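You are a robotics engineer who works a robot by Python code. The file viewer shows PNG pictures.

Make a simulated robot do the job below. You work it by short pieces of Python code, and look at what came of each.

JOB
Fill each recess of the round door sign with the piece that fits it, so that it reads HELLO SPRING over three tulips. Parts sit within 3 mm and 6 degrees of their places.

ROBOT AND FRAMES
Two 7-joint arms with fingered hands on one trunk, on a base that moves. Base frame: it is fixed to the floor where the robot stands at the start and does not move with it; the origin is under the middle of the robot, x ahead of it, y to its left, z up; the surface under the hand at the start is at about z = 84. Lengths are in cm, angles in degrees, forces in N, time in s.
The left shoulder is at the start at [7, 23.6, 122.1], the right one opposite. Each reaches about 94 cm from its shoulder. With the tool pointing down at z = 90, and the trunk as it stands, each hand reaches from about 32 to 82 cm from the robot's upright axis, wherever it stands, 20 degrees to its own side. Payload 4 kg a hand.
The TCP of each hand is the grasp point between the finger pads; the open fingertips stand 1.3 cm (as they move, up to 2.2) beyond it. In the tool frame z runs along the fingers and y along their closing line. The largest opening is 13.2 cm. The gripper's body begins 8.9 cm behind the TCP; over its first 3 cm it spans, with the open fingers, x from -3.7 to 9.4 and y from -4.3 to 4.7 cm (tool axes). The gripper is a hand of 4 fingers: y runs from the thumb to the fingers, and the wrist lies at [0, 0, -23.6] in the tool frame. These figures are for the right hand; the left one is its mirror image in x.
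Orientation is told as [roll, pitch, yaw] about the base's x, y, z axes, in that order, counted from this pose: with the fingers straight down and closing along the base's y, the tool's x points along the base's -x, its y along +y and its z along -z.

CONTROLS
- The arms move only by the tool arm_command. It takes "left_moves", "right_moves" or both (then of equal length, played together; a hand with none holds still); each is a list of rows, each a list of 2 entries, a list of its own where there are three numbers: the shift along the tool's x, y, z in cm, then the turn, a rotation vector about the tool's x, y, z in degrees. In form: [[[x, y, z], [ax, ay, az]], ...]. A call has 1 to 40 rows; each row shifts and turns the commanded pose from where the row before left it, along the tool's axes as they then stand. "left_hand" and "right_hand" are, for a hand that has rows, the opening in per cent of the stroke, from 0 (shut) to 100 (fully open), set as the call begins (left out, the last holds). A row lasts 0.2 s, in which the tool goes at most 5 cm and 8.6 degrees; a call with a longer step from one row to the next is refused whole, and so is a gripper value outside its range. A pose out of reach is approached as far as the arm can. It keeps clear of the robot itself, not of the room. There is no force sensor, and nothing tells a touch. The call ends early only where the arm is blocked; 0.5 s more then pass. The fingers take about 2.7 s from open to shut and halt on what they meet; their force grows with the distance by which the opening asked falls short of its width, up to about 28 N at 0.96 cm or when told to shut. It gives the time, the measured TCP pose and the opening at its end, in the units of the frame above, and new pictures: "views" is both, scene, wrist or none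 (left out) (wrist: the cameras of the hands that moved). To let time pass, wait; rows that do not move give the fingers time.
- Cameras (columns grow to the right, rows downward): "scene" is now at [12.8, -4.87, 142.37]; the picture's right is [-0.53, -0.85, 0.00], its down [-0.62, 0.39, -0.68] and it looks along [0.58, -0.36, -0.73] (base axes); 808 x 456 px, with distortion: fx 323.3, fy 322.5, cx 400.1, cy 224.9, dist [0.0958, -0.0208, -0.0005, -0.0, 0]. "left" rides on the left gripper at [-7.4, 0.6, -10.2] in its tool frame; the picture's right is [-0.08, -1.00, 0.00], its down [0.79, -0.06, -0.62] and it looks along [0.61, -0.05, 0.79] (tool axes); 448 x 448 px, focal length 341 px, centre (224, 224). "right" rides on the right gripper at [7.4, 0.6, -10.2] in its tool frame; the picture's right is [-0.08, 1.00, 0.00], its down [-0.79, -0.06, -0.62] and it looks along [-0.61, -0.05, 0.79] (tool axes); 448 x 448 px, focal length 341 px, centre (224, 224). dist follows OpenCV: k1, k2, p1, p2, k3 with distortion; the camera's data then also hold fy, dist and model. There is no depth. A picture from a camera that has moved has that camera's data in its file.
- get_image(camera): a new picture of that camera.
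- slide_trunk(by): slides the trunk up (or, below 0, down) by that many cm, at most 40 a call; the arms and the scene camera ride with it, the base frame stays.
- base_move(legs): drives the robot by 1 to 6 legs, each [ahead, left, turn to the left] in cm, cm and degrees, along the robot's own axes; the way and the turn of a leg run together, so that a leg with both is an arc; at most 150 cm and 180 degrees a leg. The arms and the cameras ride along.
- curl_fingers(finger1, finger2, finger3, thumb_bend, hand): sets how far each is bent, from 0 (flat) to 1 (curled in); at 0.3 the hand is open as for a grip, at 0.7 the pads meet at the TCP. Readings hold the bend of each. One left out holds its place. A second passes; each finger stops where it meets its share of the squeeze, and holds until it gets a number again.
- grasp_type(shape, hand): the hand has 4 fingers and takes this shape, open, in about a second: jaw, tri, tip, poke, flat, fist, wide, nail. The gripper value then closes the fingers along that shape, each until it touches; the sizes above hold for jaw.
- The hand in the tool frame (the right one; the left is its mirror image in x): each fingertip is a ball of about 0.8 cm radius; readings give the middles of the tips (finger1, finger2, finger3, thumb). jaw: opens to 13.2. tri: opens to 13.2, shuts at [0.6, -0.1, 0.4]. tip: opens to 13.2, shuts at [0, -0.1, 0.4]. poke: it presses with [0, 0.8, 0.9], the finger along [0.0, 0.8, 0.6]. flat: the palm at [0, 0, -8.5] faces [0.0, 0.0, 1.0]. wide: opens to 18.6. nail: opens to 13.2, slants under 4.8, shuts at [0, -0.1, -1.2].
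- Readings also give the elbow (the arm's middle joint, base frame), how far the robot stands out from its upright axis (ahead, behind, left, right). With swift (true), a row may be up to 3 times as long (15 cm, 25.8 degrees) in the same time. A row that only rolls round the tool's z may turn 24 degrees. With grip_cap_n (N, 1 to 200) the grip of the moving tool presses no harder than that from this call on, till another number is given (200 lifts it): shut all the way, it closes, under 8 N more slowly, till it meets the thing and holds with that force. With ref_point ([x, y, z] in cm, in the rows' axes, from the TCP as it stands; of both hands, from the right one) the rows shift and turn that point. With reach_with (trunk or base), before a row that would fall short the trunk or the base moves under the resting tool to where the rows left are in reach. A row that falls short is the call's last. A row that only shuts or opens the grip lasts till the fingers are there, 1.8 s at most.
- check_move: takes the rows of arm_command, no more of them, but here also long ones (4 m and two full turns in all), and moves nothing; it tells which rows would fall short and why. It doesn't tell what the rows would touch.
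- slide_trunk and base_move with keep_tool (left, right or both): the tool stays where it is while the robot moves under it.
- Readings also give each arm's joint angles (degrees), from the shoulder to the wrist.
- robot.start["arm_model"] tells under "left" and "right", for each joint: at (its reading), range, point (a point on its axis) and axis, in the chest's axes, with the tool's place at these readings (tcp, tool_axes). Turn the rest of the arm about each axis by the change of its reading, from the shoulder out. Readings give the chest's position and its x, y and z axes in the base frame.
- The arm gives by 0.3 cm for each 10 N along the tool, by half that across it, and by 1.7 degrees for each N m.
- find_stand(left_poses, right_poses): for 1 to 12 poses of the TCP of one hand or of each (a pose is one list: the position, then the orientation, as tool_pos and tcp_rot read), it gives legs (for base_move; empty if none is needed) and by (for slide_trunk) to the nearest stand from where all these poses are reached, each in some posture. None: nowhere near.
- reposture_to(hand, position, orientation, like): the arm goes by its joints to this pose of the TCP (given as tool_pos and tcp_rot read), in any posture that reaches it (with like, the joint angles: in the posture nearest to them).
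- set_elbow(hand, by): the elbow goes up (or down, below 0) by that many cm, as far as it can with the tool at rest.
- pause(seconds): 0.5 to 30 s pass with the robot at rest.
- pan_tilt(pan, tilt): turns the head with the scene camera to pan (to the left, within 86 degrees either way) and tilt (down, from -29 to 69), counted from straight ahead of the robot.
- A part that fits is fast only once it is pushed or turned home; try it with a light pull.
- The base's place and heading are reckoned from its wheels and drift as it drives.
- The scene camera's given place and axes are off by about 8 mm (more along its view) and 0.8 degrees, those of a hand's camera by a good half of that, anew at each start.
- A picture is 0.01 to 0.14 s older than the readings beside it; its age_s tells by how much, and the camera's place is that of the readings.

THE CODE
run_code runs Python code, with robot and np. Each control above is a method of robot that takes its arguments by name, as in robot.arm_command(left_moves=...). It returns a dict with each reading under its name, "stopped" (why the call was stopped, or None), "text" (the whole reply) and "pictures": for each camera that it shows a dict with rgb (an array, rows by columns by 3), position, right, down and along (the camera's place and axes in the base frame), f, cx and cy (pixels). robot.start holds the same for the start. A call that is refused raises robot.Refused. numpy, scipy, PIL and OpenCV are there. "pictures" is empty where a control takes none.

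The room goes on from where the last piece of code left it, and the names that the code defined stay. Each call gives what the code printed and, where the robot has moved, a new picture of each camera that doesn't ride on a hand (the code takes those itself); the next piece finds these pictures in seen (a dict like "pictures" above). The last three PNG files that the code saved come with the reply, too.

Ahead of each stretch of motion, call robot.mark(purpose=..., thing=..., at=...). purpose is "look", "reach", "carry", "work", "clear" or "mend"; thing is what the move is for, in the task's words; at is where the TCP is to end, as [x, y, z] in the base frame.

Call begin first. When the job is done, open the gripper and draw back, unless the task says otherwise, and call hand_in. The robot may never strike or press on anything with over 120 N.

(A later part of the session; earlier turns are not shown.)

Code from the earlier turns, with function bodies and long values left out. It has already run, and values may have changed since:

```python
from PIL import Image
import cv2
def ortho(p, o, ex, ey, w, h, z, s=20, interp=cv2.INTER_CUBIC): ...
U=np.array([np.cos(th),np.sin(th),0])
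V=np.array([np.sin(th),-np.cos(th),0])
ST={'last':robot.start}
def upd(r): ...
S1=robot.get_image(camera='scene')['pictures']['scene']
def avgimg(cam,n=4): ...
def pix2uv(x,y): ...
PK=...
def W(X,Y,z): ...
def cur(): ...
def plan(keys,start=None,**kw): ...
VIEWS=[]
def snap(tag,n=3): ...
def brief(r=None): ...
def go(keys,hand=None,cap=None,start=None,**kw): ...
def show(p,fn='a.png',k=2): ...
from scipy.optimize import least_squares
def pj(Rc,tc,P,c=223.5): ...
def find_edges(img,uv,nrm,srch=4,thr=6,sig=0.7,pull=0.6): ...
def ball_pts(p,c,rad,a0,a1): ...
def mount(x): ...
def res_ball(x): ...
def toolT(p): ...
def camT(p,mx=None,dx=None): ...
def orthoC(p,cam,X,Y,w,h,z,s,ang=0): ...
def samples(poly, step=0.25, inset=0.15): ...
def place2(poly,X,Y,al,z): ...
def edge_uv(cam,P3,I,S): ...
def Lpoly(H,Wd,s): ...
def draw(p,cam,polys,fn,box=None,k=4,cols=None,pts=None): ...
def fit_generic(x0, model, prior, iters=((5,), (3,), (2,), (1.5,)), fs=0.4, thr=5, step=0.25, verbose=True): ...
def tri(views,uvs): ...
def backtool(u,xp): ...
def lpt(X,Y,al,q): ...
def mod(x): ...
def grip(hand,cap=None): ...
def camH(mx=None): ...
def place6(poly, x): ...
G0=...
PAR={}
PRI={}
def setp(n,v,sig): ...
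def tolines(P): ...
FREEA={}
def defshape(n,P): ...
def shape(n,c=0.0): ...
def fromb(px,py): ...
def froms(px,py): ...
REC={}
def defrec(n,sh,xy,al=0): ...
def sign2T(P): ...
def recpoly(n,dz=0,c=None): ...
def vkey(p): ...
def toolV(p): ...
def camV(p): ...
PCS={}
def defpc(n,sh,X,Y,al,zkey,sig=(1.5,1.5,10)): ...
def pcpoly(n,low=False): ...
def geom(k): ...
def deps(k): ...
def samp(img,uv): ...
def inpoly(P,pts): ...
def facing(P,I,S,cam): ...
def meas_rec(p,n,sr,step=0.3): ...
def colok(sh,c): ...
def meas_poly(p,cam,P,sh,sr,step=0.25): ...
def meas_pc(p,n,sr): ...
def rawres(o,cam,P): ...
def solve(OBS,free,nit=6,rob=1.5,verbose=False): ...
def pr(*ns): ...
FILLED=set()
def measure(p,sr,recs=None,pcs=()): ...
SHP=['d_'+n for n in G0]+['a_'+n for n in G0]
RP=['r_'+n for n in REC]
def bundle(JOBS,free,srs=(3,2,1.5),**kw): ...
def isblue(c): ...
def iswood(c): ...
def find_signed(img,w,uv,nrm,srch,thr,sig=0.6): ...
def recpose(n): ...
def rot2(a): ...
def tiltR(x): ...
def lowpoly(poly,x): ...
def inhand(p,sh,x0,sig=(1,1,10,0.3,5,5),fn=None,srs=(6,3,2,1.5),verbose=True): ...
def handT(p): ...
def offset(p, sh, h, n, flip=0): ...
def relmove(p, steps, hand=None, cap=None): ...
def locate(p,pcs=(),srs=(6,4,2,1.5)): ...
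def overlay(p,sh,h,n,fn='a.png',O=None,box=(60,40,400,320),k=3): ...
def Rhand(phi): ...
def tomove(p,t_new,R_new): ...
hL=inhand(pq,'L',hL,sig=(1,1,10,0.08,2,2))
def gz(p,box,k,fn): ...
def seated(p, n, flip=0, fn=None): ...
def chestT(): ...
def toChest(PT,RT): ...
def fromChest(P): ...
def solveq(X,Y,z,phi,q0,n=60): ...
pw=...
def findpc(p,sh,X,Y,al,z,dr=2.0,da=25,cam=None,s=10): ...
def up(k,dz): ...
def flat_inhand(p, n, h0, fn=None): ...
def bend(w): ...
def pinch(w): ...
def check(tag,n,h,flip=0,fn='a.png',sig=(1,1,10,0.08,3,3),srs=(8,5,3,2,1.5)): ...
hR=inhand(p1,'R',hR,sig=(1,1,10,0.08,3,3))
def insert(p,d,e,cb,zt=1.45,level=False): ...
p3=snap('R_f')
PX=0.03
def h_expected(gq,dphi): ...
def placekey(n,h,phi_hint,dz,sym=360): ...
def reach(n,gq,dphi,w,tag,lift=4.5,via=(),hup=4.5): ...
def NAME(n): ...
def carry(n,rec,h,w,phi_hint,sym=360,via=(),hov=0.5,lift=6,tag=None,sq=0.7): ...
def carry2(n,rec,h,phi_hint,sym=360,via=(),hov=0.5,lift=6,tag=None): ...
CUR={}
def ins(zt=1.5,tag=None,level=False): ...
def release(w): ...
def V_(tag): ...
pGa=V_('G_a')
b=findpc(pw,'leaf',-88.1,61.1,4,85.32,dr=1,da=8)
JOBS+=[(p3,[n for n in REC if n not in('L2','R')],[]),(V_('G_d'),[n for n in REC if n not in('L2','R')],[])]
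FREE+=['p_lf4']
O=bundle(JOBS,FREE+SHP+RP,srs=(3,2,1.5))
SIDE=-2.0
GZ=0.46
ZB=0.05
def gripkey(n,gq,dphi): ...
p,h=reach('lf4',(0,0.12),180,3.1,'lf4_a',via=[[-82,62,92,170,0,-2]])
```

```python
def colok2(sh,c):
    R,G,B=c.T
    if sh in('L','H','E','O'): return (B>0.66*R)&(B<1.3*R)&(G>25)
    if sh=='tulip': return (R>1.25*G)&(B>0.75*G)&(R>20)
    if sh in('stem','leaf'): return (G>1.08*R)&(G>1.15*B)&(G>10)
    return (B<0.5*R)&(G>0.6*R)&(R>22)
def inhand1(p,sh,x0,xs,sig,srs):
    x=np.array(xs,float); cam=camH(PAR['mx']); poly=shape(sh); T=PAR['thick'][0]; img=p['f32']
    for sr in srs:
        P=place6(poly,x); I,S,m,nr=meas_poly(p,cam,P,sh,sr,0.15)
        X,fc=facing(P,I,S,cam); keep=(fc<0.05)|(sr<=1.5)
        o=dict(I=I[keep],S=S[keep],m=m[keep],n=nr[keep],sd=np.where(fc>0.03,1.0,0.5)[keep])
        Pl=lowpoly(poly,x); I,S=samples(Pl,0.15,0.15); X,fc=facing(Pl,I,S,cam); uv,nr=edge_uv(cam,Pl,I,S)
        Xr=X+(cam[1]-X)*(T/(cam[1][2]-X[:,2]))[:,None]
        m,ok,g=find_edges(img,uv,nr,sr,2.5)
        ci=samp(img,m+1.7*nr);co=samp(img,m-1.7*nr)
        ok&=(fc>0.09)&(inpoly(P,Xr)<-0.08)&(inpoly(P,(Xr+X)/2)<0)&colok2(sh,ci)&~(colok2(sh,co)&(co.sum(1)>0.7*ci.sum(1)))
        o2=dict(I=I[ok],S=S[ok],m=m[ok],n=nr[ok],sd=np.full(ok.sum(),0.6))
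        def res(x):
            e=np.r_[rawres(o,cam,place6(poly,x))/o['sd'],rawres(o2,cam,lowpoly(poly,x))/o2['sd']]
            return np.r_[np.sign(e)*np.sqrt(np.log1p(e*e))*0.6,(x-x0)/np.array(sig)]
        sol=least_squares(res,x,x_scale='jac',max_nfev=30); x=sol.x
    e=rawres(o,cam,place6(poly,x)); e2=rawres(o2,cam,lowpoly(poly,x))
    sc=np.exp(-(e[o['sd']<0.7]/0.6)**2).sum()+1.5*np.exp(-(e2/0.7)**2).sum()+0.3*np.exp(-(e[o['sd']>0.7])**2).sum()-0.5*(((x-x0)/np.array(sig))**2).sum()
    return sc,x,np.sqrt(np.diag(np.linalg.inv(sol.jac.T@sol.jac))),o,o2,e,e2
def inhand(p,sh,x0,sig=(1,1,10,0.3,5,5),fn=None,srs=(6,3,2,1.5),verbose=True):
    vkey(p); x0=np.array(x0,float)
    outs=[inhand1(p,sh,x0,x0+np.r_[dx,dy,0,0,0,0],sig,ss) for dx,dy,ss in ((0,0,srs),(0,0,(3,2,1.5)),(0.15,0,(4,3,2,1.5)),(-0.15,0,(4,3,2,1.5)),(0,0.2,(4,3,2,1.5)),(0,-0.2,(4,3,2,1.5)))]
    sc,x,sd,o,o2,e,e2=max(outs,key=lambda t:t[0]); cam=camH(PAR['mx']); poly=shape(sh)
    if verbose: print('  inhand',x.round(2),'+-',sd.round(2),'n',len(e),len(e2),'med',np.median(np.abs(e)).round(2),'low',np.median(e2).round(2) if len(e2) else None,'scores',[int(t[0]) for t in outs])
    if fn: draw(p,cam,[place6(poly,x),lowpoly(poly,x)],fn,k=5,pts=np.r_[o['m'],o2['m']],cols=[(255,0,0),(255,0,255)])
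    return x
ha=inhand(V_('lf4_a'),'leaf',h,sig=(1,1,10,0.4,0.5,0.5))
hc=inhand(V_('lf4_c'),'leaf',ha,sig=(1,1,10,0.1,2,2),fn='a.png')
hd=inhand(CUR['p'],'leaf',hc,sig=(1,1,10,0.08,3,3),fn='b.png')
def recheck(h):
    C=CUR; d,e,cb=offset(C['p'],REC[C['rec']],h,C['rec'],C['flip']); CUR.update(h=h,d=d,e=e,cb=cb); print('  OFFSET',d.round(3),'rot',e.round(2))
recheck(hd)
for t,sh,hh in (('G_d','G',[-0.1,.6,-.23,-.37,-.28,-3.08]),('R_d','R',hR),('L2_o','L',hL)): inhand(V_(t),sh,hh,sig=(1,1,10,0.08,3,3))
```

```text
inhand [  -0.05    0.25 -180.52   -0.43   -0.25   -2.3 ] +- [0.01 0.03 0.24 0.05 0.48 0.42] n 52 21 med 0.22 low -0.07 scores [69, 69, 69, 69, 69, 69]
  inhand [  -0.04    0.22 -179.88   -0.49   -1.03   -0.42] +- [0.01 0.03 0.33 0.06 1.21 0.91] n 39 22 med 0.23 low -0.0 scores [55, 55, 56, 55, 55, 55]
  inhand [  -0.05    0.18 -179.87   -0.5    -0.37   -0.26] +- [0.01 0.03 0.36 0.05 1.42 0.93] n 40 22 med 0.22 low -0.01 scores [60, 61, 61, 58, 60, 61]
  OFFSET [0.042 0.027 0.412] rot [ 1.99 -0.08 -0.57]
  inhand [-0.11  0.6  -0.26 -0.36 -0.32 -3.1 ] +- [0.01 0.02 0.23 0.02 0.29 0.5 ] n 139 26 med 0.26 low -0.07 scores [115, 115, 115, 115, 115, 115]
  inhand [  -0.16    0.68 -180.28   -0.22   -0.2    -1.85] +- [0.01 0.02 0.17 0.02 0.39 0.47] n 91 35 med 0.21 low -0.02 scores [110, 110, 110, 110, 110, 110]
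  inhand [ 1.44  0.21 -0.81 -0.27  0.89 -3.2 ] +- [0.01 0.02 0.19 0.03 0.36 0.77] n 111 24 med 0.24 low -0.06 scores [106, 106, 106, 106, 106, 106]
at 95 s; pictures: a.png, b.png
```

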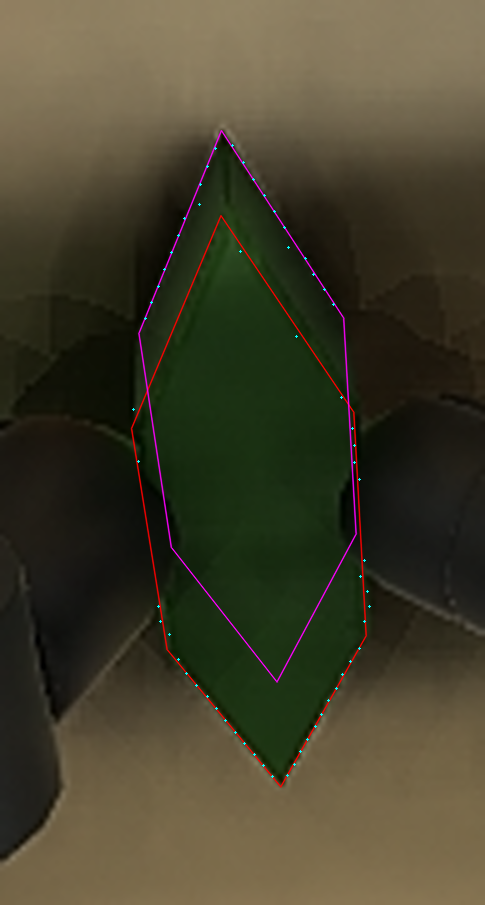

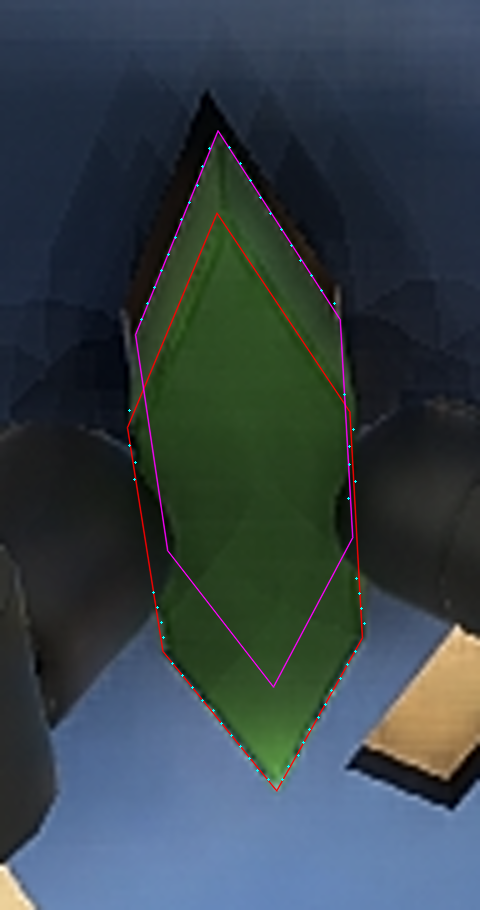

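```python
def refine(p,extra=()):
    # add a view to the map and adjust recess poses and shapes
    JOBS.append((p,[n for n in REC if n not in FILLED],list(extra)))
    O=bundle(JOBS,FREE+SHP+RP,srs=(2,)); return O
refine(CUR['p']); pr('r_F1'); recheck(inhand(CUR['p'],'leaf',CUR['h'],sig=(1,1,10,0.08,3,3)))
ins(1.58)
```

```text
n 4611 med 0.07 in.7 0.99
   r_F1 [-12.334  -8.589  34.975] +- [0.128 0.138 1.724]
  inhand [  -0.05    0.18 -179.85   -0.5    -0.07   -0.35] +- [0.01 0.03 0.37 0.05 1.44 0.96] n 39 22 med 0.22 low -0.04 scores [60, 60, 60, 59, 60, 60]
  OFFSET [0.044 0.021 0.405] rot [ 1.69 -0.17 -0.48]
t 96.0 stop None T [-74.08, 57.41, 87.06, 216.1, 1.2, -1.5] w 10.66 q [92.8, 49.7, -124.5, 112.1, -60.1, -11.5, -101.9] elbowT [-53.0, 67.0, 133.0] tips [0.02, 1.57, 0.61] [-0.01, -1.44, 0.4]
  err [0.04, 0.15, 0.11, -0.0, 0.03, -0.06]
  n 118 med 0.07 in.7 1.0
   v_lf4_e36 [-0.026 -0.036  0.048 -0.043  0.063  0.057] +- [0.012 0.01  0.023 0.099 0.092 0.058]
  inhand [  -0.11    0.2  -179.59   -0.52    0.48   -0.35] +- [0.01 0.03 0.32 0.05 1.31 0.82] n 46 22 med 0.31 low -0.0 scores [59, 59, 59, 58, 59, 59]
  OFFSET [ 0.054  0.009 -0.31 ] rot [ 1.24 -0.41  0.2 ] tcp over sign 1.63 idle [0.0, 0.0]
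  hand moved [-0.051 -0.016 -0.696] asked [-0.044 -0.021] in-hand change [-0.05  0.02  0.25 -0.02  0.54 -0.  ]
at 96 s; pictures: scene, a.png
```

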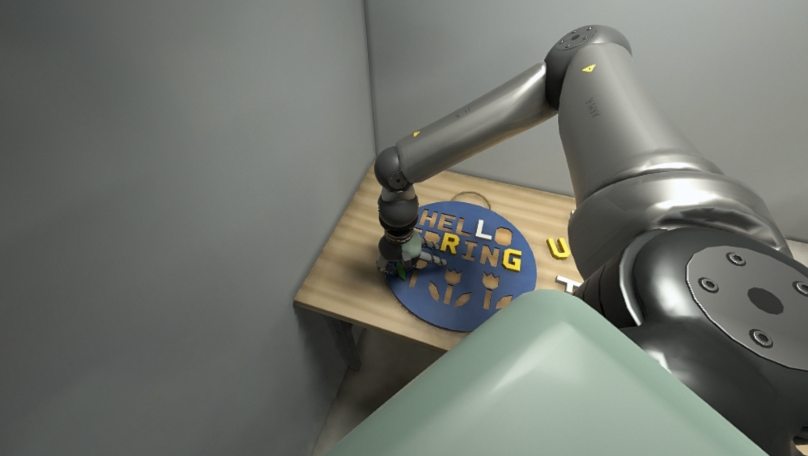

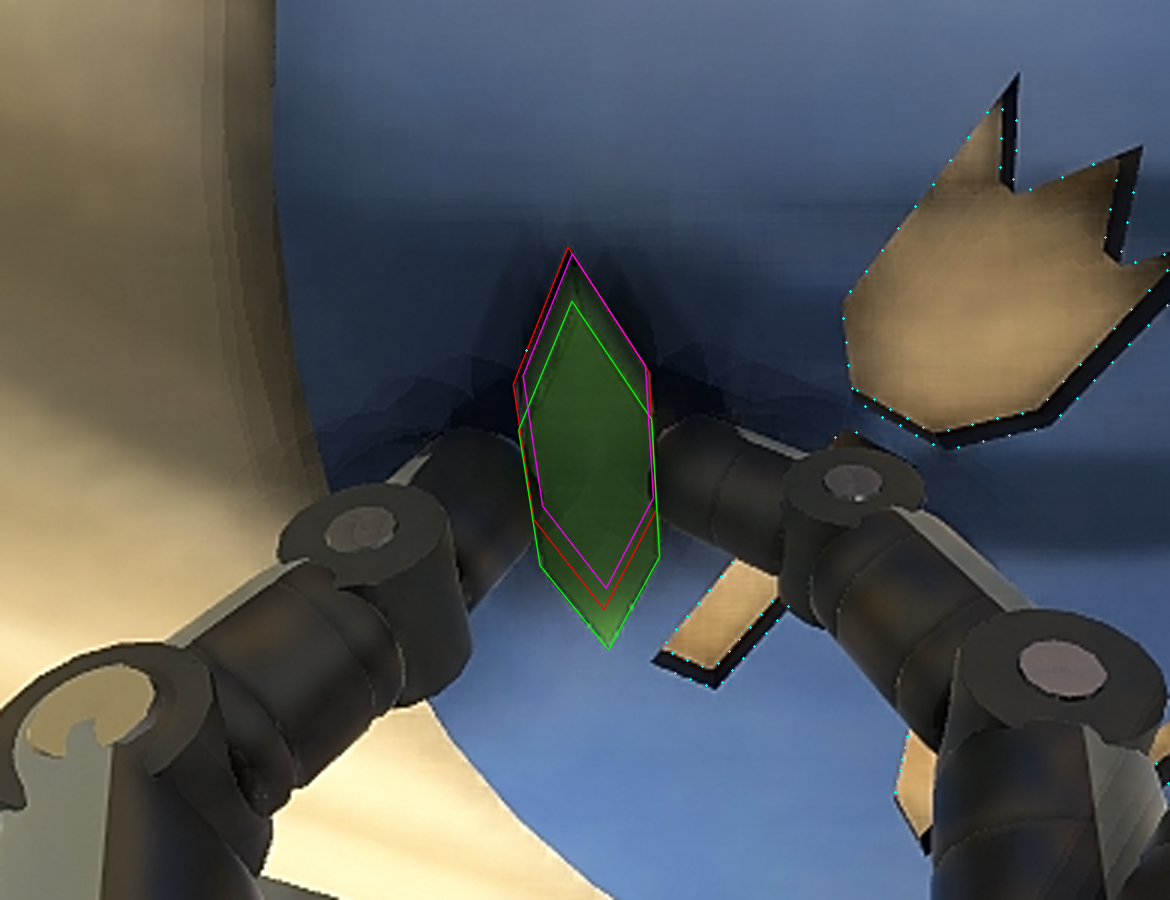

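```python
ok=release(1.67+0.5)
```

```text
pinch t 97.2 [0.0, 0.64, 0.0, 0.65] gap 2.03 [-0.07  1.8   0.6 ] [-0.06 -1.99  0.4 ]
  n 114 med 0.06 in.7 1.0
   v_lf4_f37 [ 0.014 -0.014  0.011 -0.024  0.011 -0.012] +- [0.014 0.011 0.027 0.1   0.101 0.058]
  hand moved [-0.061 -0.091  0.094]
  seated F1 dX,dY,dal,dz,rx,ry [-0.06  0.03  0.46  0.14 -0.09  0.84] +- [0.03 0.05 0.32 0.08 2.02 2.41] n 62 of 70 med 0.3
  SEATED
at 97 s; pictures: scene, b.png, a.png
```

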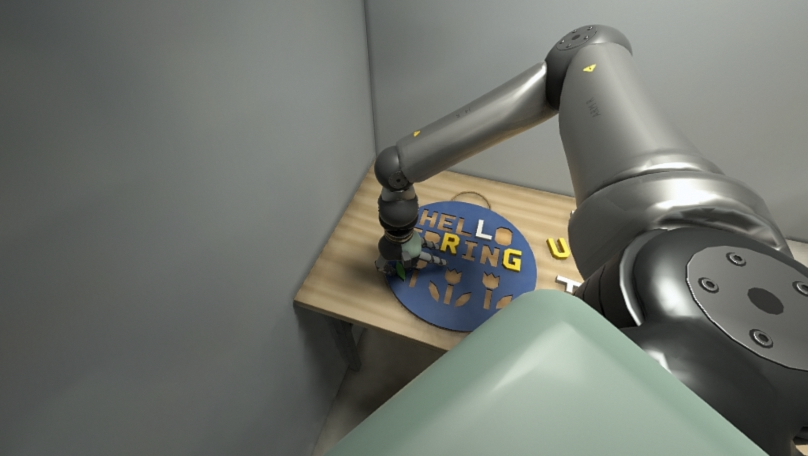

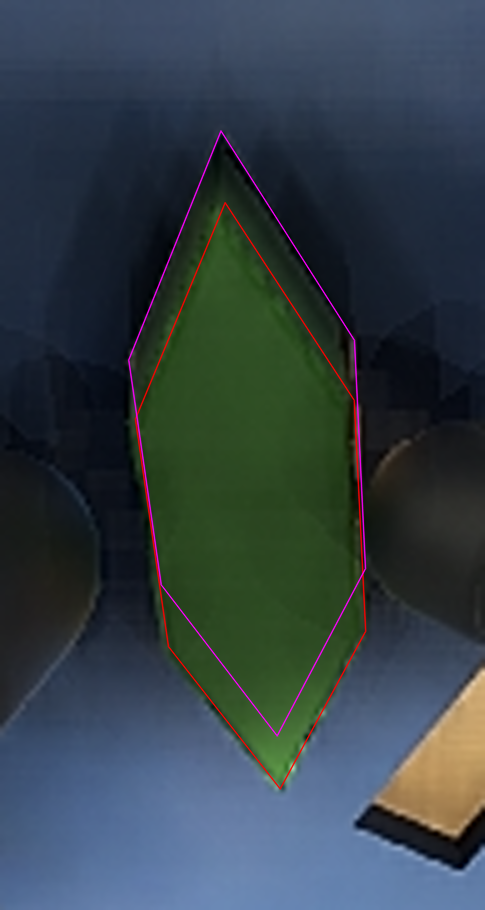

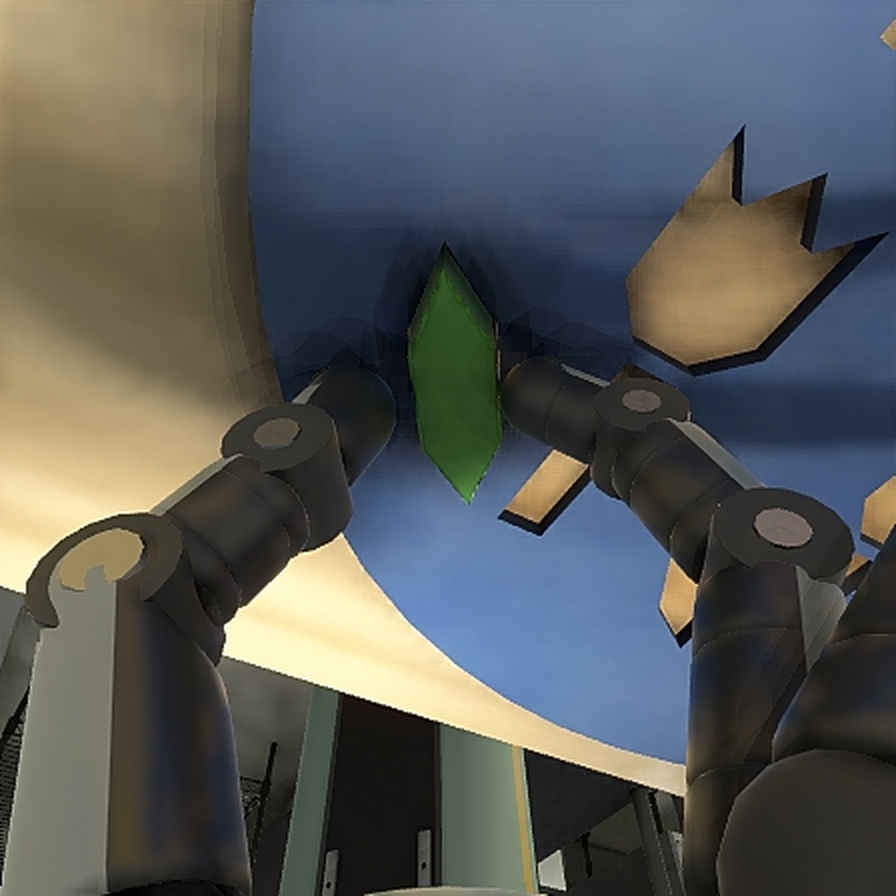

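```python
c=ST['cmd'].copy()
robot.mark(purpose='reach',thing='letter N',at=W(-8.7,57.5,85.9).tolist())
go([up(c,4.5),[-75,62,99,195,0,0]],hand=54,start=c)
p=snap('preA'); O=locate(p); seated(p,'F1',fn='b.png'); 
b=np.array(ST['last']['robot x, y, heading']); tg=U*45.5+V*10; hd=np.radians(b[2]); dv=tg[:2]-b[:2]
leg=[float(dv[0]*np.cos(hd)+dv[1]*np.sin(hd)),float(-dv[0]*np.sin(hd)+dv[1]*np.cos(hd)),float(-13.2-b[2])]; print(leg)
ST['phi']=195+leg[2]
cb_=cur().copy()
r=upd(robot.base_move(legs=[leg])); brief(r); print(r['robot x, y, heading'],r['stands out'])
pA=snap('A0'); show(pA)
```

```text
t 99.1 stop None T [-75.0, 62.03, 99.05, 195.0, 0.2, -0.0] w 7.15 q [107.3, 56.7, -118.6, 113.0, -73.5, 3.0, -85.6] elbowT [-48.0, 67.0, 139.0] tips [-0.04, 4.35, 0.58] [-0.03, -4.53, 0.4]
  err [-0.0, 0.03, 0.05, 0.0, 0.2, -0.0] 7 rows
  n 217 med 0.06 in.7 1.0
   v_preA [ 0.053 -0.013 -0.005 -0.003  0.004 -0.044] +- [0.021 0.026 0.035 0.107 0.094 0.046]
  seated F1 dX,dY,dal,dz,rx,ry [ 0.02 -0.06 -0.19 -0.01  3.14 -1.36] +- [0.02 0.08 0.55 0.15 1.95 2.5 ] n 70 of 70 med 0.16
[-7.2275319815764805, -6.342321276195368, -14.1]
t 101.0 stop None T [-52.0, 65.49, 98.99, 181.0, 0.2, -0.1] w 7.13 q [107.2, 56.6, -118.6, 113.0, -73.5, 3.0, -85.6] elbowT [-25.0, 64.0, 138.0] tips [-0.04, 4.35, 0.58] [-0.03, -4.53, 0.4]
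[41.89, 18.65, -12.8] [54.9, 28.8, 55.5, 59.1]
at 101 s; pictures: scene, b.png, a.png
```

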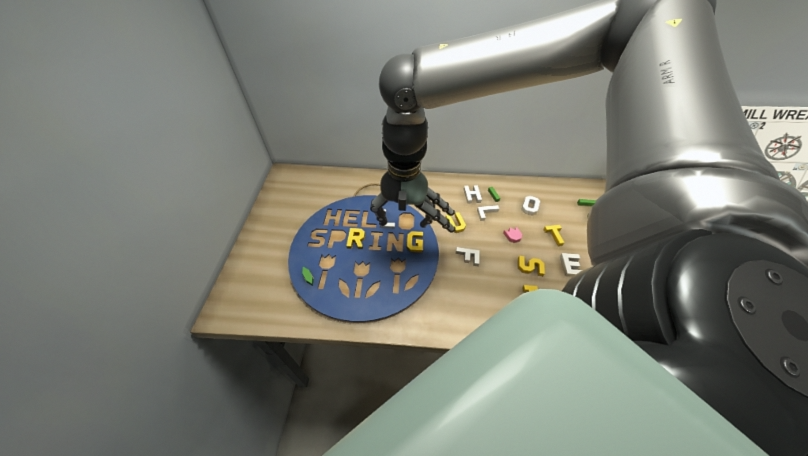

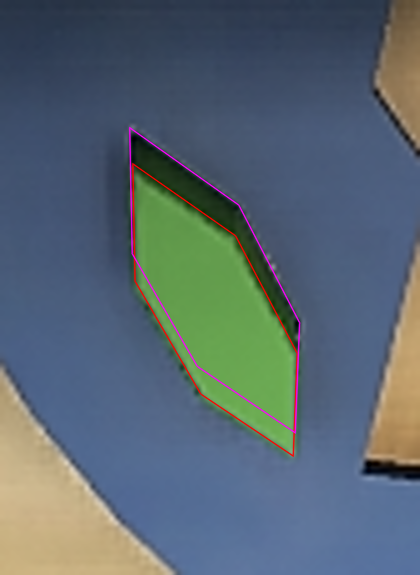

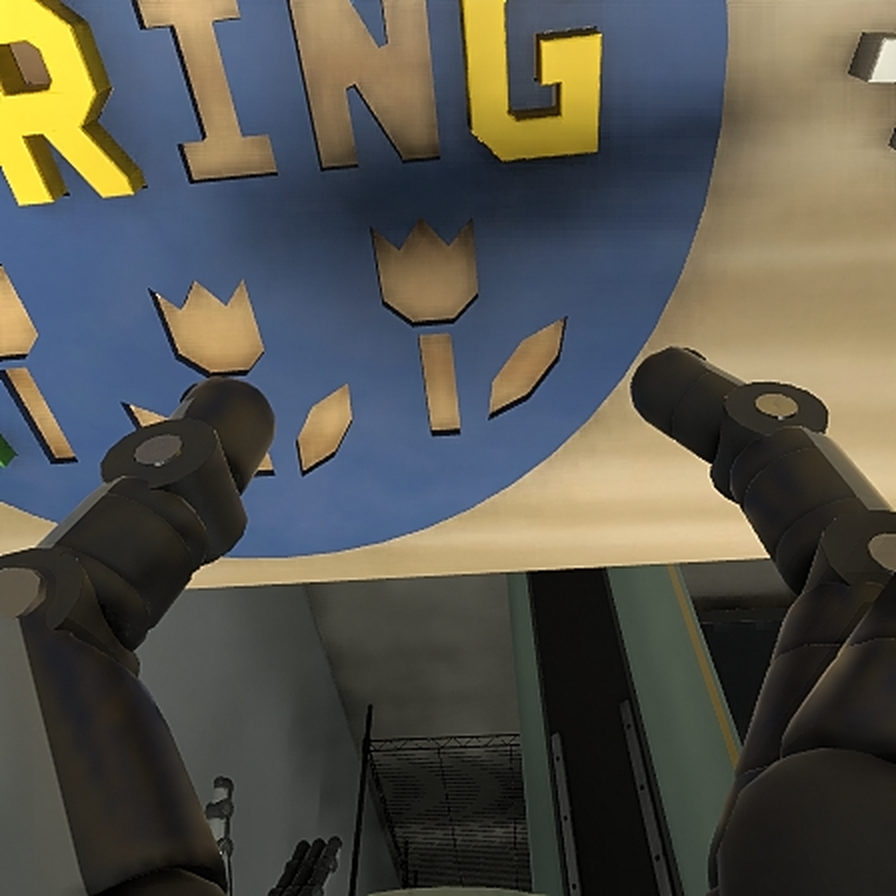

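```python
JOBS.append((V_('preA'),[n for n in REC if n not in FILLED],[]))
O=bundle(JOBS,FREE+SHP+RP,srs=(2,1.5)); pr('sign','stilt','mx','clr','dep','zT')
for n in RP: PRI[n]=(PAR[n].copy(),np.array([.012,.012,0.25 if n[2]=='F' else 0]))
for n in ('r_F4',): PRI[n]=(PAR[n].copy(),np.array([.15,.15,2]))
for n in ('r_M3','r_F3','r_F2','r_M2'): PRI[n]=(PAR[n].copy(),np.array([.04,.04,0.7 if n[2]=='F' else 0]))
for n in G0: PRI['d_'+n]=(PAR['d_'+n].copy(),np.full(len(PAR['d_'+n]),0.012)); PRI['a_'+n]=(PAR['a_'+n].copy(),np.where(FREEA[n],0.4,0))
print({n:PAR[n].round(2).tolist() for n in RP})
signB=PAR['sign'].copy()
setp('sign',signB,[2,2,3,0.15]); setp('stilt',[0,0],0.15); setp('zA',[85.35],0.15)
ST['cmd']=cur(); ST['cmd'][4:]=0
# coarse search for the sign's shift
vkey(pA); im=orthoC(pA,camV(pA),-56,63,24,20,85.38,10).astype(np.float32)
mk=(iswood(im.reshape(-1,3))*1.0-isblue(im.reshape(-1,3))*1.0).reshape(im.shape[:2]).astype(np.float32)
best=[]
for dx in np.arange(-2,2.01,0.1):
    for dy in np.arange(-2,2.01,0.1):
        t=np.zeros(mk.shape,np.float32)
        for n in ('I','N','T3','M3','F4','T2'):
            P=recpoly(n)[:,:2]+[dx,dy]; cv2.fillPoly(t,[np.round(np.c_[120+(P[:,0]+56)*10,100-(P[:,1]-63)*10]).astype(np.int32)],1)
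        best.append(((t*mk).sum(),dx,dy))
b=max(best); print(b); PAR['sign'][:2]+=b[1:]
JOBS=[(pA,[n for n in REC if n not in FILLED],[])]
O=bundle(JOBS,['sign'],srs=(6,4,2)); O=bundle(JOBS,['sign','stilt']+RP,srs=(3,2,1.5)); pr('sign','stilt','r_F4','r_M3',pA['key'])
draw(pA,camV(pA),[recpoly(n) for n in ('I','N','T3','M3','F4','T2','F3','G','R')],'a.png',box=[0,0,380,260],k=3,pts=np.concatenate([o['m'] for o in O]))
SA=avgimg('scene'); Image.fromarray(ortho(SA,W(-42,68,0),-U,V,110,60,85.35,s=13)).save('o.png')
```

```text
n 4826 med 0.07 in.7 0.99
   sign [-61.879  66.165   1.335  85.387] +- [0.077 0.081 0.114 0.058]
   stilt [-0.004 -0.007] +- [0.064 0.06 ]
   mx [ 0.361  0.023 -0.318  0.392  0.253 -0.327] +- [0.027 0.027 0.046 0.059 0.08  0.091]
   clr [0.075] +- [0.004]
   dep [0.476] +- [0.004]
   zT [85.347] +- [0.071]
{'r_H': [-10.22, 10.31, 0.0], 'r_E': [-5.11, 10.31, 0.0], 'r_L1': [-0.02, 10.32, 0.0], 'r_L2': [5.08, 10.32, 0.0], 'r_O': [10.18, 10.31, 0.0], 'r_S': [-12.77, 3.11, 0.0], 'r_P': [-7.67, 3.12, 0.0], 'r_R': [-2.55, 3.12, 0.0], 'r_I': [2.53, 3.11, 0.0], 'r_N': [7.63, 3.11, 0.0], 'r_G': [12.73, 3.12, 0.0], 'r_T1': [-8.81, -3.96, 0.0], 'r_T2': [-0.01, -5.55, 0.0], 'r_T3': [8.78, -3.96, 0.0], 'r_M1': [-8.81, -9.0, 0.0], 'r_M2': [-0.01, -10.6, 0.0], 'r_M3': [8.78, -8.98, 0.0], 'r_F1': [-12.34, -8.59, 35.03], 'r_F2': [-3.34, -10.99, 31.98], 'r_F3': [3.32, -11.0, -32.09], 'r_F4': [12.3, -8.66, -33.52]}
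(np.float32(5465.0), np.float64(-0.09999999999999831), np.float64(0.20000000000000195))
  n 352 med 0.08 in.7 0.98
  n 355 med 0.06 in.7 1.0
   sign [-61.985  66.203   1.455  85.34 ] +- [0.084 0.088 0.143 0.077]
   stilt [ 0.02  -0.045] +- [0.123 0.117]
   r_F4 [ 12.304  -8.604 -35.039] +- [0.025 0.032 0.504]
   r_M3 [ 8.787 -8.994  0.   ] +- [0.017 0.023 0.   ]
   v_A0 [ 0.    -0.     0.013 -0.006  0.037 -0.   ] +- [0.08  0.08  0.071 0.113 0.107 0.13 ]
at 101 s; pictures: a.png, o.png
```

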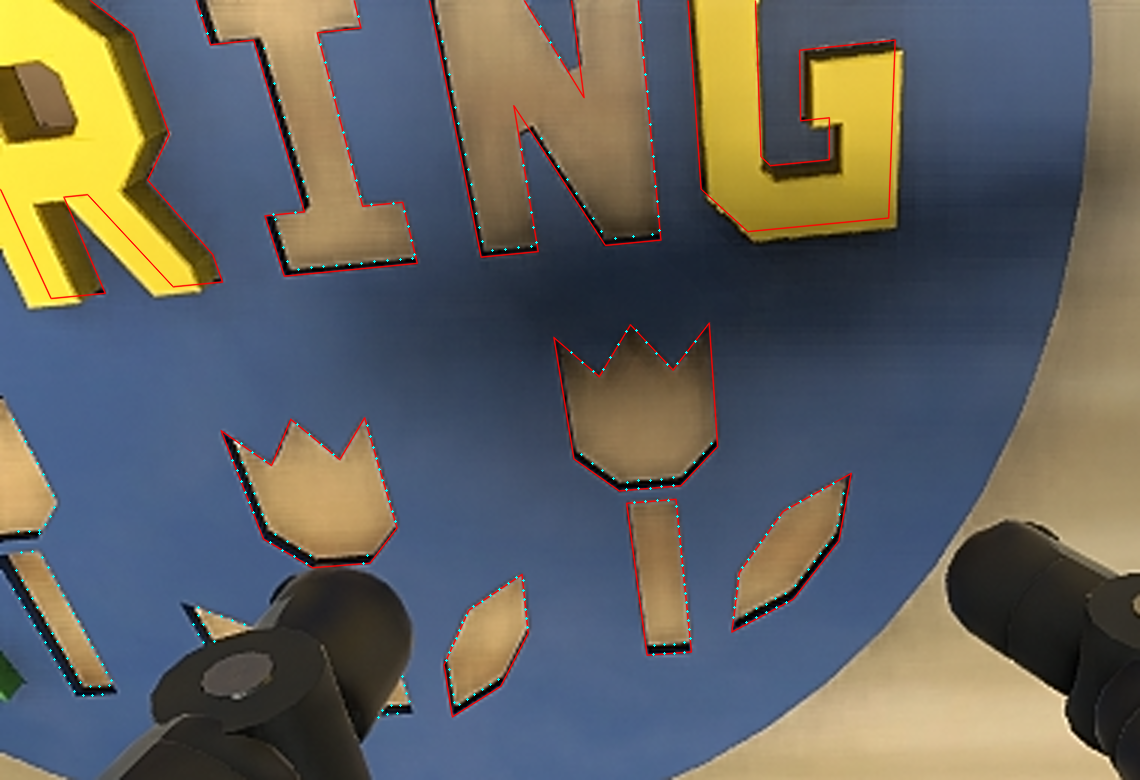

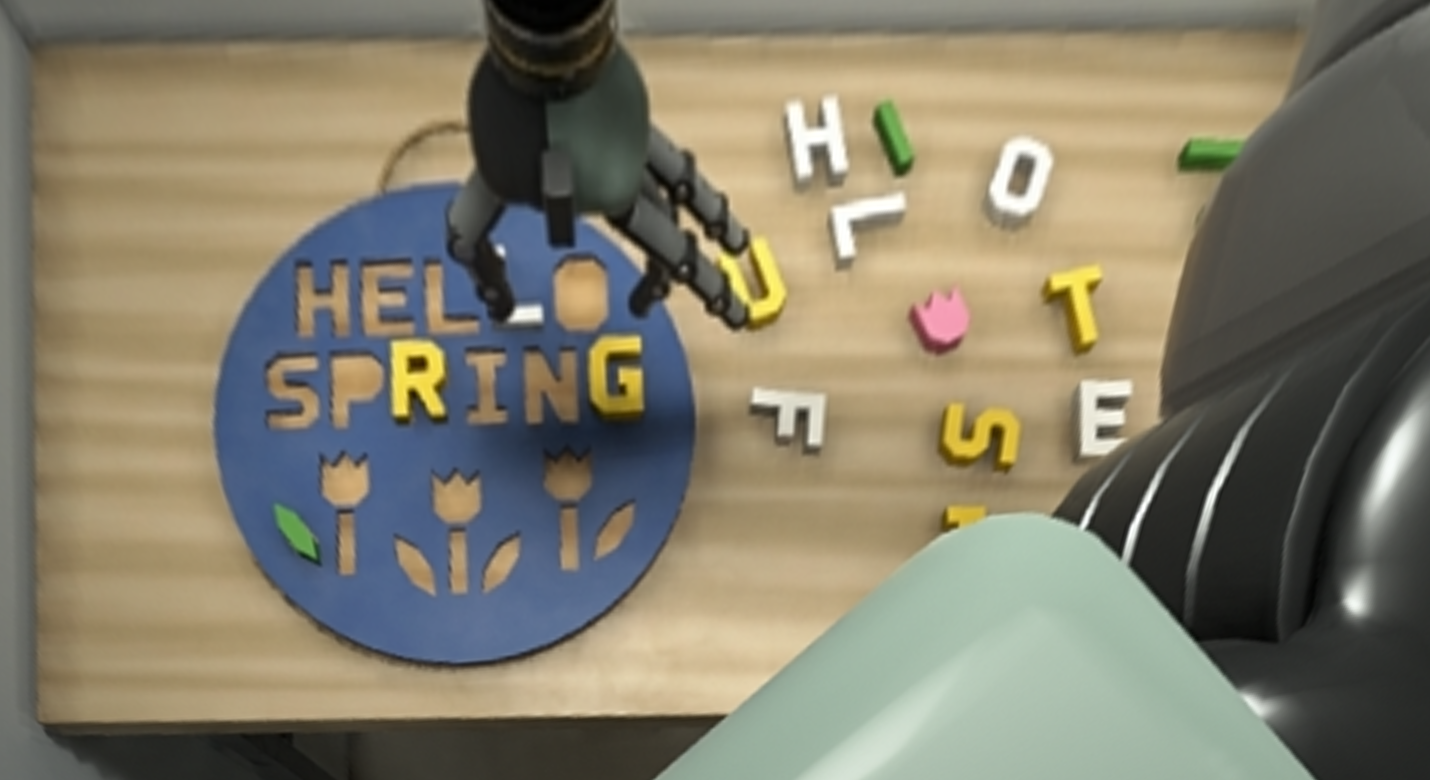

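```python
def findpc(p,sh,X,Y,al,z,dr=2.0,da=25,cam=None,s=10,scene=False):
    w=2*dr+8
    if scene: im=ortho(p,W(X,Y,0),-U,V,w,w,z,s).astype(np.float32)
    else: vkey(p); im=orthoC(p,cam or camV(p),X,Y,w,w,z,s).astype(np.float32)
    mk=colok(sh,im.reshape(-1,3)).reshape(im.shape[:2]).astype(np.float32); br=im.sum(2)
    if mk.sum()>0: mk=mk*np.clip(br/np.percentile(br[mk>0],70),0,1)**2
    best=None
    for a in np.arange(al-da,al+da+.1,2):
        P=place2(shape(sh),0,0,a,0)[:,:2]; t=np.zeros((8*s,8*s),np.float32)
        cv2.fillPoly(t,[np.round(np.c_[4*s+P[:,0]*s-.5,4*s-P[:,1]*s-.5]*16).astype(np.int32)],1,cv2.LINE_8,4)
        t2=t-0.8*(cv2.dilate(t,np.ones((7,7)))-t)
        R=cv2.matchTemplate(mk,t2,cv2.TM_CCORR); _,mx,_,loc=cv2.minMaxLoc(R); mx/=t.sum()
        if best is None or mx>best[0]: best=(float(mx),X+(loc[0]+4*s-im.shape[1]/2)/s,Y-(loc[1]+4*s-im.shape[0]/2)/s,float(a))
    return best
INIT={'H':('H',10),'st1':('stem',20),'O':('O',-18),'st2':('stem',90),'lf1':('leaf',-8),'L1':('L',-80),'tu1':('tulip',18),'S':('S',-5-90+180),'E':('E',0),'tu2':('tulip',180),'lf2':('leaf',20),'I':('I',0),'N':('N',-17),'P':('P',90),'tu3':('tulip',90),'st3':('stem',15),'lf3':('leaf',70)}
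ROUGH={}
for n,(sh,al) in INIT.items():
    u,v=pix2uv(*PK[n]); X,Y=-u-0.3,v-0.8
    if n=='L1': X,Y=X-0.3,Y-1.2
    if n=='P': Y-=0.3
    b=findpc(S1,sh,X,Y,al,85.35,dr=2.5,da=14,scene=True); ROUGH[n]=b; print(n,np.round(b,2))
im=ortho(S1,W(-30,68,0),-U,V,86,56,85.35,16)
for n,b in ROUGH.items():
    P=place2(shape(INIT[n][0]),*b[1:],0); cv2.polylines(im,[np.round(np.c_[688+(P[:,0]+30)*16,448-(P[:,1]-68)*16]).astype(np.int32)],True,(255,0,0),1)
for n in ('I','N','T3','O','F4','H'):
    P=recpoly(n); cv2.polylines(im,[np.round(np.c_[688+(P[:,0]+30)*16,448-(P[:,1]-68)*16]).astype(np.int32)],True,(255,0,0),1)
Image.fromarray(im).save('o.png')
```

```text
H [  0.74 -32.55  86.3   10.  ]
st1 [  0.74 -26.35  86.45  20.  ]
O [  0.67 -16.9   83.42 -20.  ]
st2 [ 0.69 -1.82 85.19 90.  ]
lf1 [ 0.81 -1.87 79.76 -8.  ]
L1 [  0.71 -28.42  79.42 -78.  ]
tu1 [  0.81 -22.81  72.67  26.  ]
S [  0.53 -19.86  63.17  79.  ]
E [  0.76 -10.59  64.78   0.  ]
tu2 [  0.87   2.03  65.36 192.  ]
lf2 [ 0.77  7.93 65.36 26.  ]
I [  0.58 -21.32  54.93   0.  ]
N [  0.7   -8.69  56.16 -21.  ]
P [ 0.76  3.48 57.87 90.  ]
tu3 [  0.85 -24.91  48.22 104.  ]
st3 [  0.76 -15.03  48.54  17.  ]
lf3 [ 0.78 -2.62 48.64 72.  ]
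at 101 s; pictures: o.png
```

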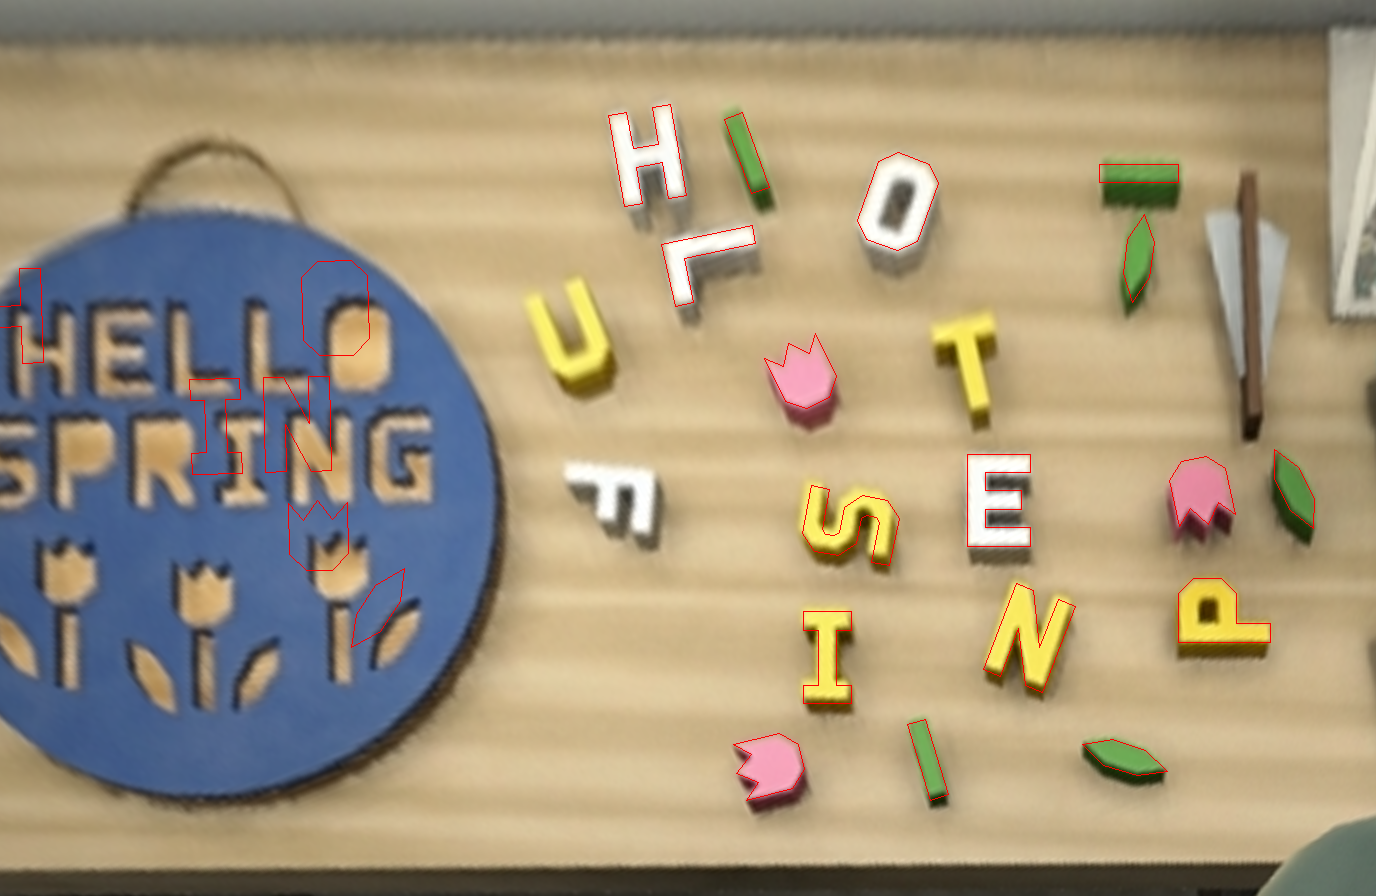

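```python
OFF=np.array([-1.4,2.2])
SEEN=set(); TAKEN=set()
def survey(p,names=None,fn='a.png',minsc=0.62):
    vkey(p); cam=camV(p); vis=[]
    for n in (names or INIT):
        if n in TAKEN: continue
        sh=INIT[n][0]
        X,Y,al=PAR['p_'+n] if n in SEEN else (ROUGH[n][1]+OFF[0],ROUGH[n][2]+OFF[1],ROUGH[n][3])
        P=place2(shape(sh),X,Y,al,PAR['zA'][0])
        if ((P-cam[1])@cam[0][2]).min()<3: continue
        u=pj(*cam,P)
        if ((u>4)&(u<444)).all(1).mean()<0.75: continue
        if n not in SEEN:
            b=findpc(p,sh,X,Y,al,PAR['zA'][0],dr=1.5,da=10)
            print('  find',n,np.round(b,2),'shift',round(b[1]-X,1),round(b[2]-Y,1))
            if b[0]<minsc: continue
            defpc(n,sh,*b[1:],'zA'); SEEN.add(n)
        vis.append(n)
    for sr in (4,2.5):
        O=measure(p,sr,[],vis)
        if O: solve(O,['p_'+n for n in vis])
    JOBS.append((p,[n for n in REC if n not in FILLED],vis))
    O=bundle(JOBS,['sign','stilt','zA']+['p_'+n for n in SEEN],srs=(2.5,1.5)); pr('zA',*['p_'+n for n in vis])
    draw(p,camV(p),[pcpoly(n) for n in vis],fn,box=[0,0,448,448],k=2)
k=np.array([ROUGH['N'][1]+OFF[0]+2.5,ROUGH['N'][2]+OFF[1],96,69,0,-2]); c=ST['cmd'].copy()
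rows,A=plan([[-30,64,97,125,0,-1],k],start=c,blend=10); print(robot.check_move(right_moves=rows)['text'])
go([[-30,64,97,125,0,-1],k],start=c,blend=10)
p=snap('N_0'); survey(p)
```

```text
every row is in reach
right fingertips at the last pose, as now bent (base frame): [[35.4, -33.5, 97.5], [39.2, -38.6, 95.5], [39.9, -32.4, 97.5], [41.4, -47.1, 95.4]]
t 104.8 stop None T [-7.49, 58.26, 95.97, 69.1, 0.1, -1.8] w 7.13 q [74.6, 128.4, -99.1, 116.7, -67.9, 0.5, -40.8] elbowT [3.0, 35.0, 139.0] tips [-0.04, 4.35, 0.58] [-0.03, -4.53, 0.4]
  err [0.11, -0.11, -0.03, 0.1, 0.1, 0.2] 17 rows
  find H [  0.36 -33.25  88.2   10.  ] shift 0.7 -0.3
  find st1 [  0.   -29.25  90.15  10.  ] shift -1.5 1.5
  find L1 [  0.87 -29.02  81.92 -80.  ] shift 0.8 0.3
  find tu1 [  0.92 -23.31  74.87  26.  ] shift 0.9 0.0
  find S [  0.85 -20.36  65.57  83.  ] shift 0.9 0.2
  find E [  0.57 -10.59  66.78   0.  ] shift 1.4 -0.2
  find I [  0.93 -21.62  56.83   0.  ] shift 1.1 -0.3
  find N [  0.86  -8.59  58.26 -17.  ] shift 1.5 -0.1
  find tu3 [  0.   -25.91  51.92 108.  ] shift 0.4 1.5
  find st3 [  0.78 -14.93  50.14  17.  ] shift 1.5 -0.6
  n 1002 med 0.09 in.7 0.99
   zA [85.303] +- [0.067]
   p_L1 [-29.043  82.074 -79.61 ] +- [0.111 0.101 0.763]
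   p_tu1 [-23.313  74.907  26.328] +- [0.09  0.08  0.887]
   p_S [-20.429  65.629  82.279] +- [0.082 0.067 0.457]
   p_I [-21.683  56.879  -0.042] +- [0.085 0.063 0.453]
   p_N [ -8.651  58.286 -18.073] +- [0.073 0.07  0.217]
   p_st3 [-15.091  50.233  15.831] +- [0.08  0.071 0.515]
at 105 s; pictures: scene, a.png
```

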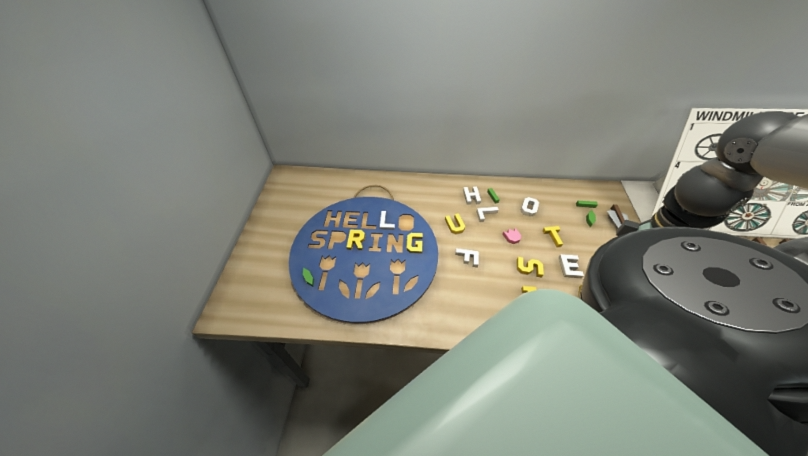

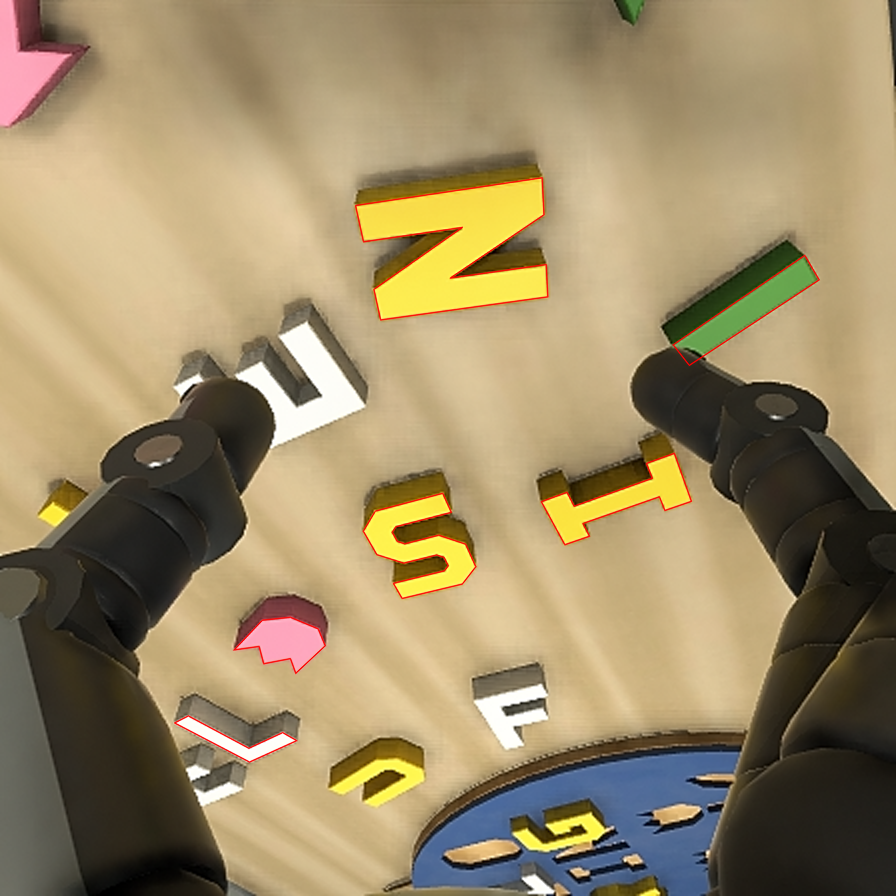

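```python
OFF=np.array([-0.3,2.1]); ZB=0.05
p,h=reach('N',(1.36,0),90,7.13,'N_a',lift=0,hup=4)
```

```text
t 107.0 stop None T [-7.48, 57.75, 85.78, 72.0, -0.3, -1.7] w 7.13 q [78.9, 120.5, -120.1, 108.7, -51.4, -5.0, -46.6] elbowT [2.0, 39.0, 135.0] tips [-0.04, 4.35, 0.58] [-0.03, -4.53, 0.4]
  err [-0.12, -0.09, -0.03, 0.07, -0.3, 0.3] 6 rows
  inhand [  0.02   1.29 -90.27  -0.46  -0.27  -1.95] +- [0.01 0.02 0.26 0.02 0.23 0.34] n 176 38 med 0.21 low 0.21 scores [149, 149, 149, 149, 149, 149]
  vs expected [-0.01 -0.07 -0.27  0.   -0.27  0.05]
at 107 s; pictures: scene, b.png, a.png
```

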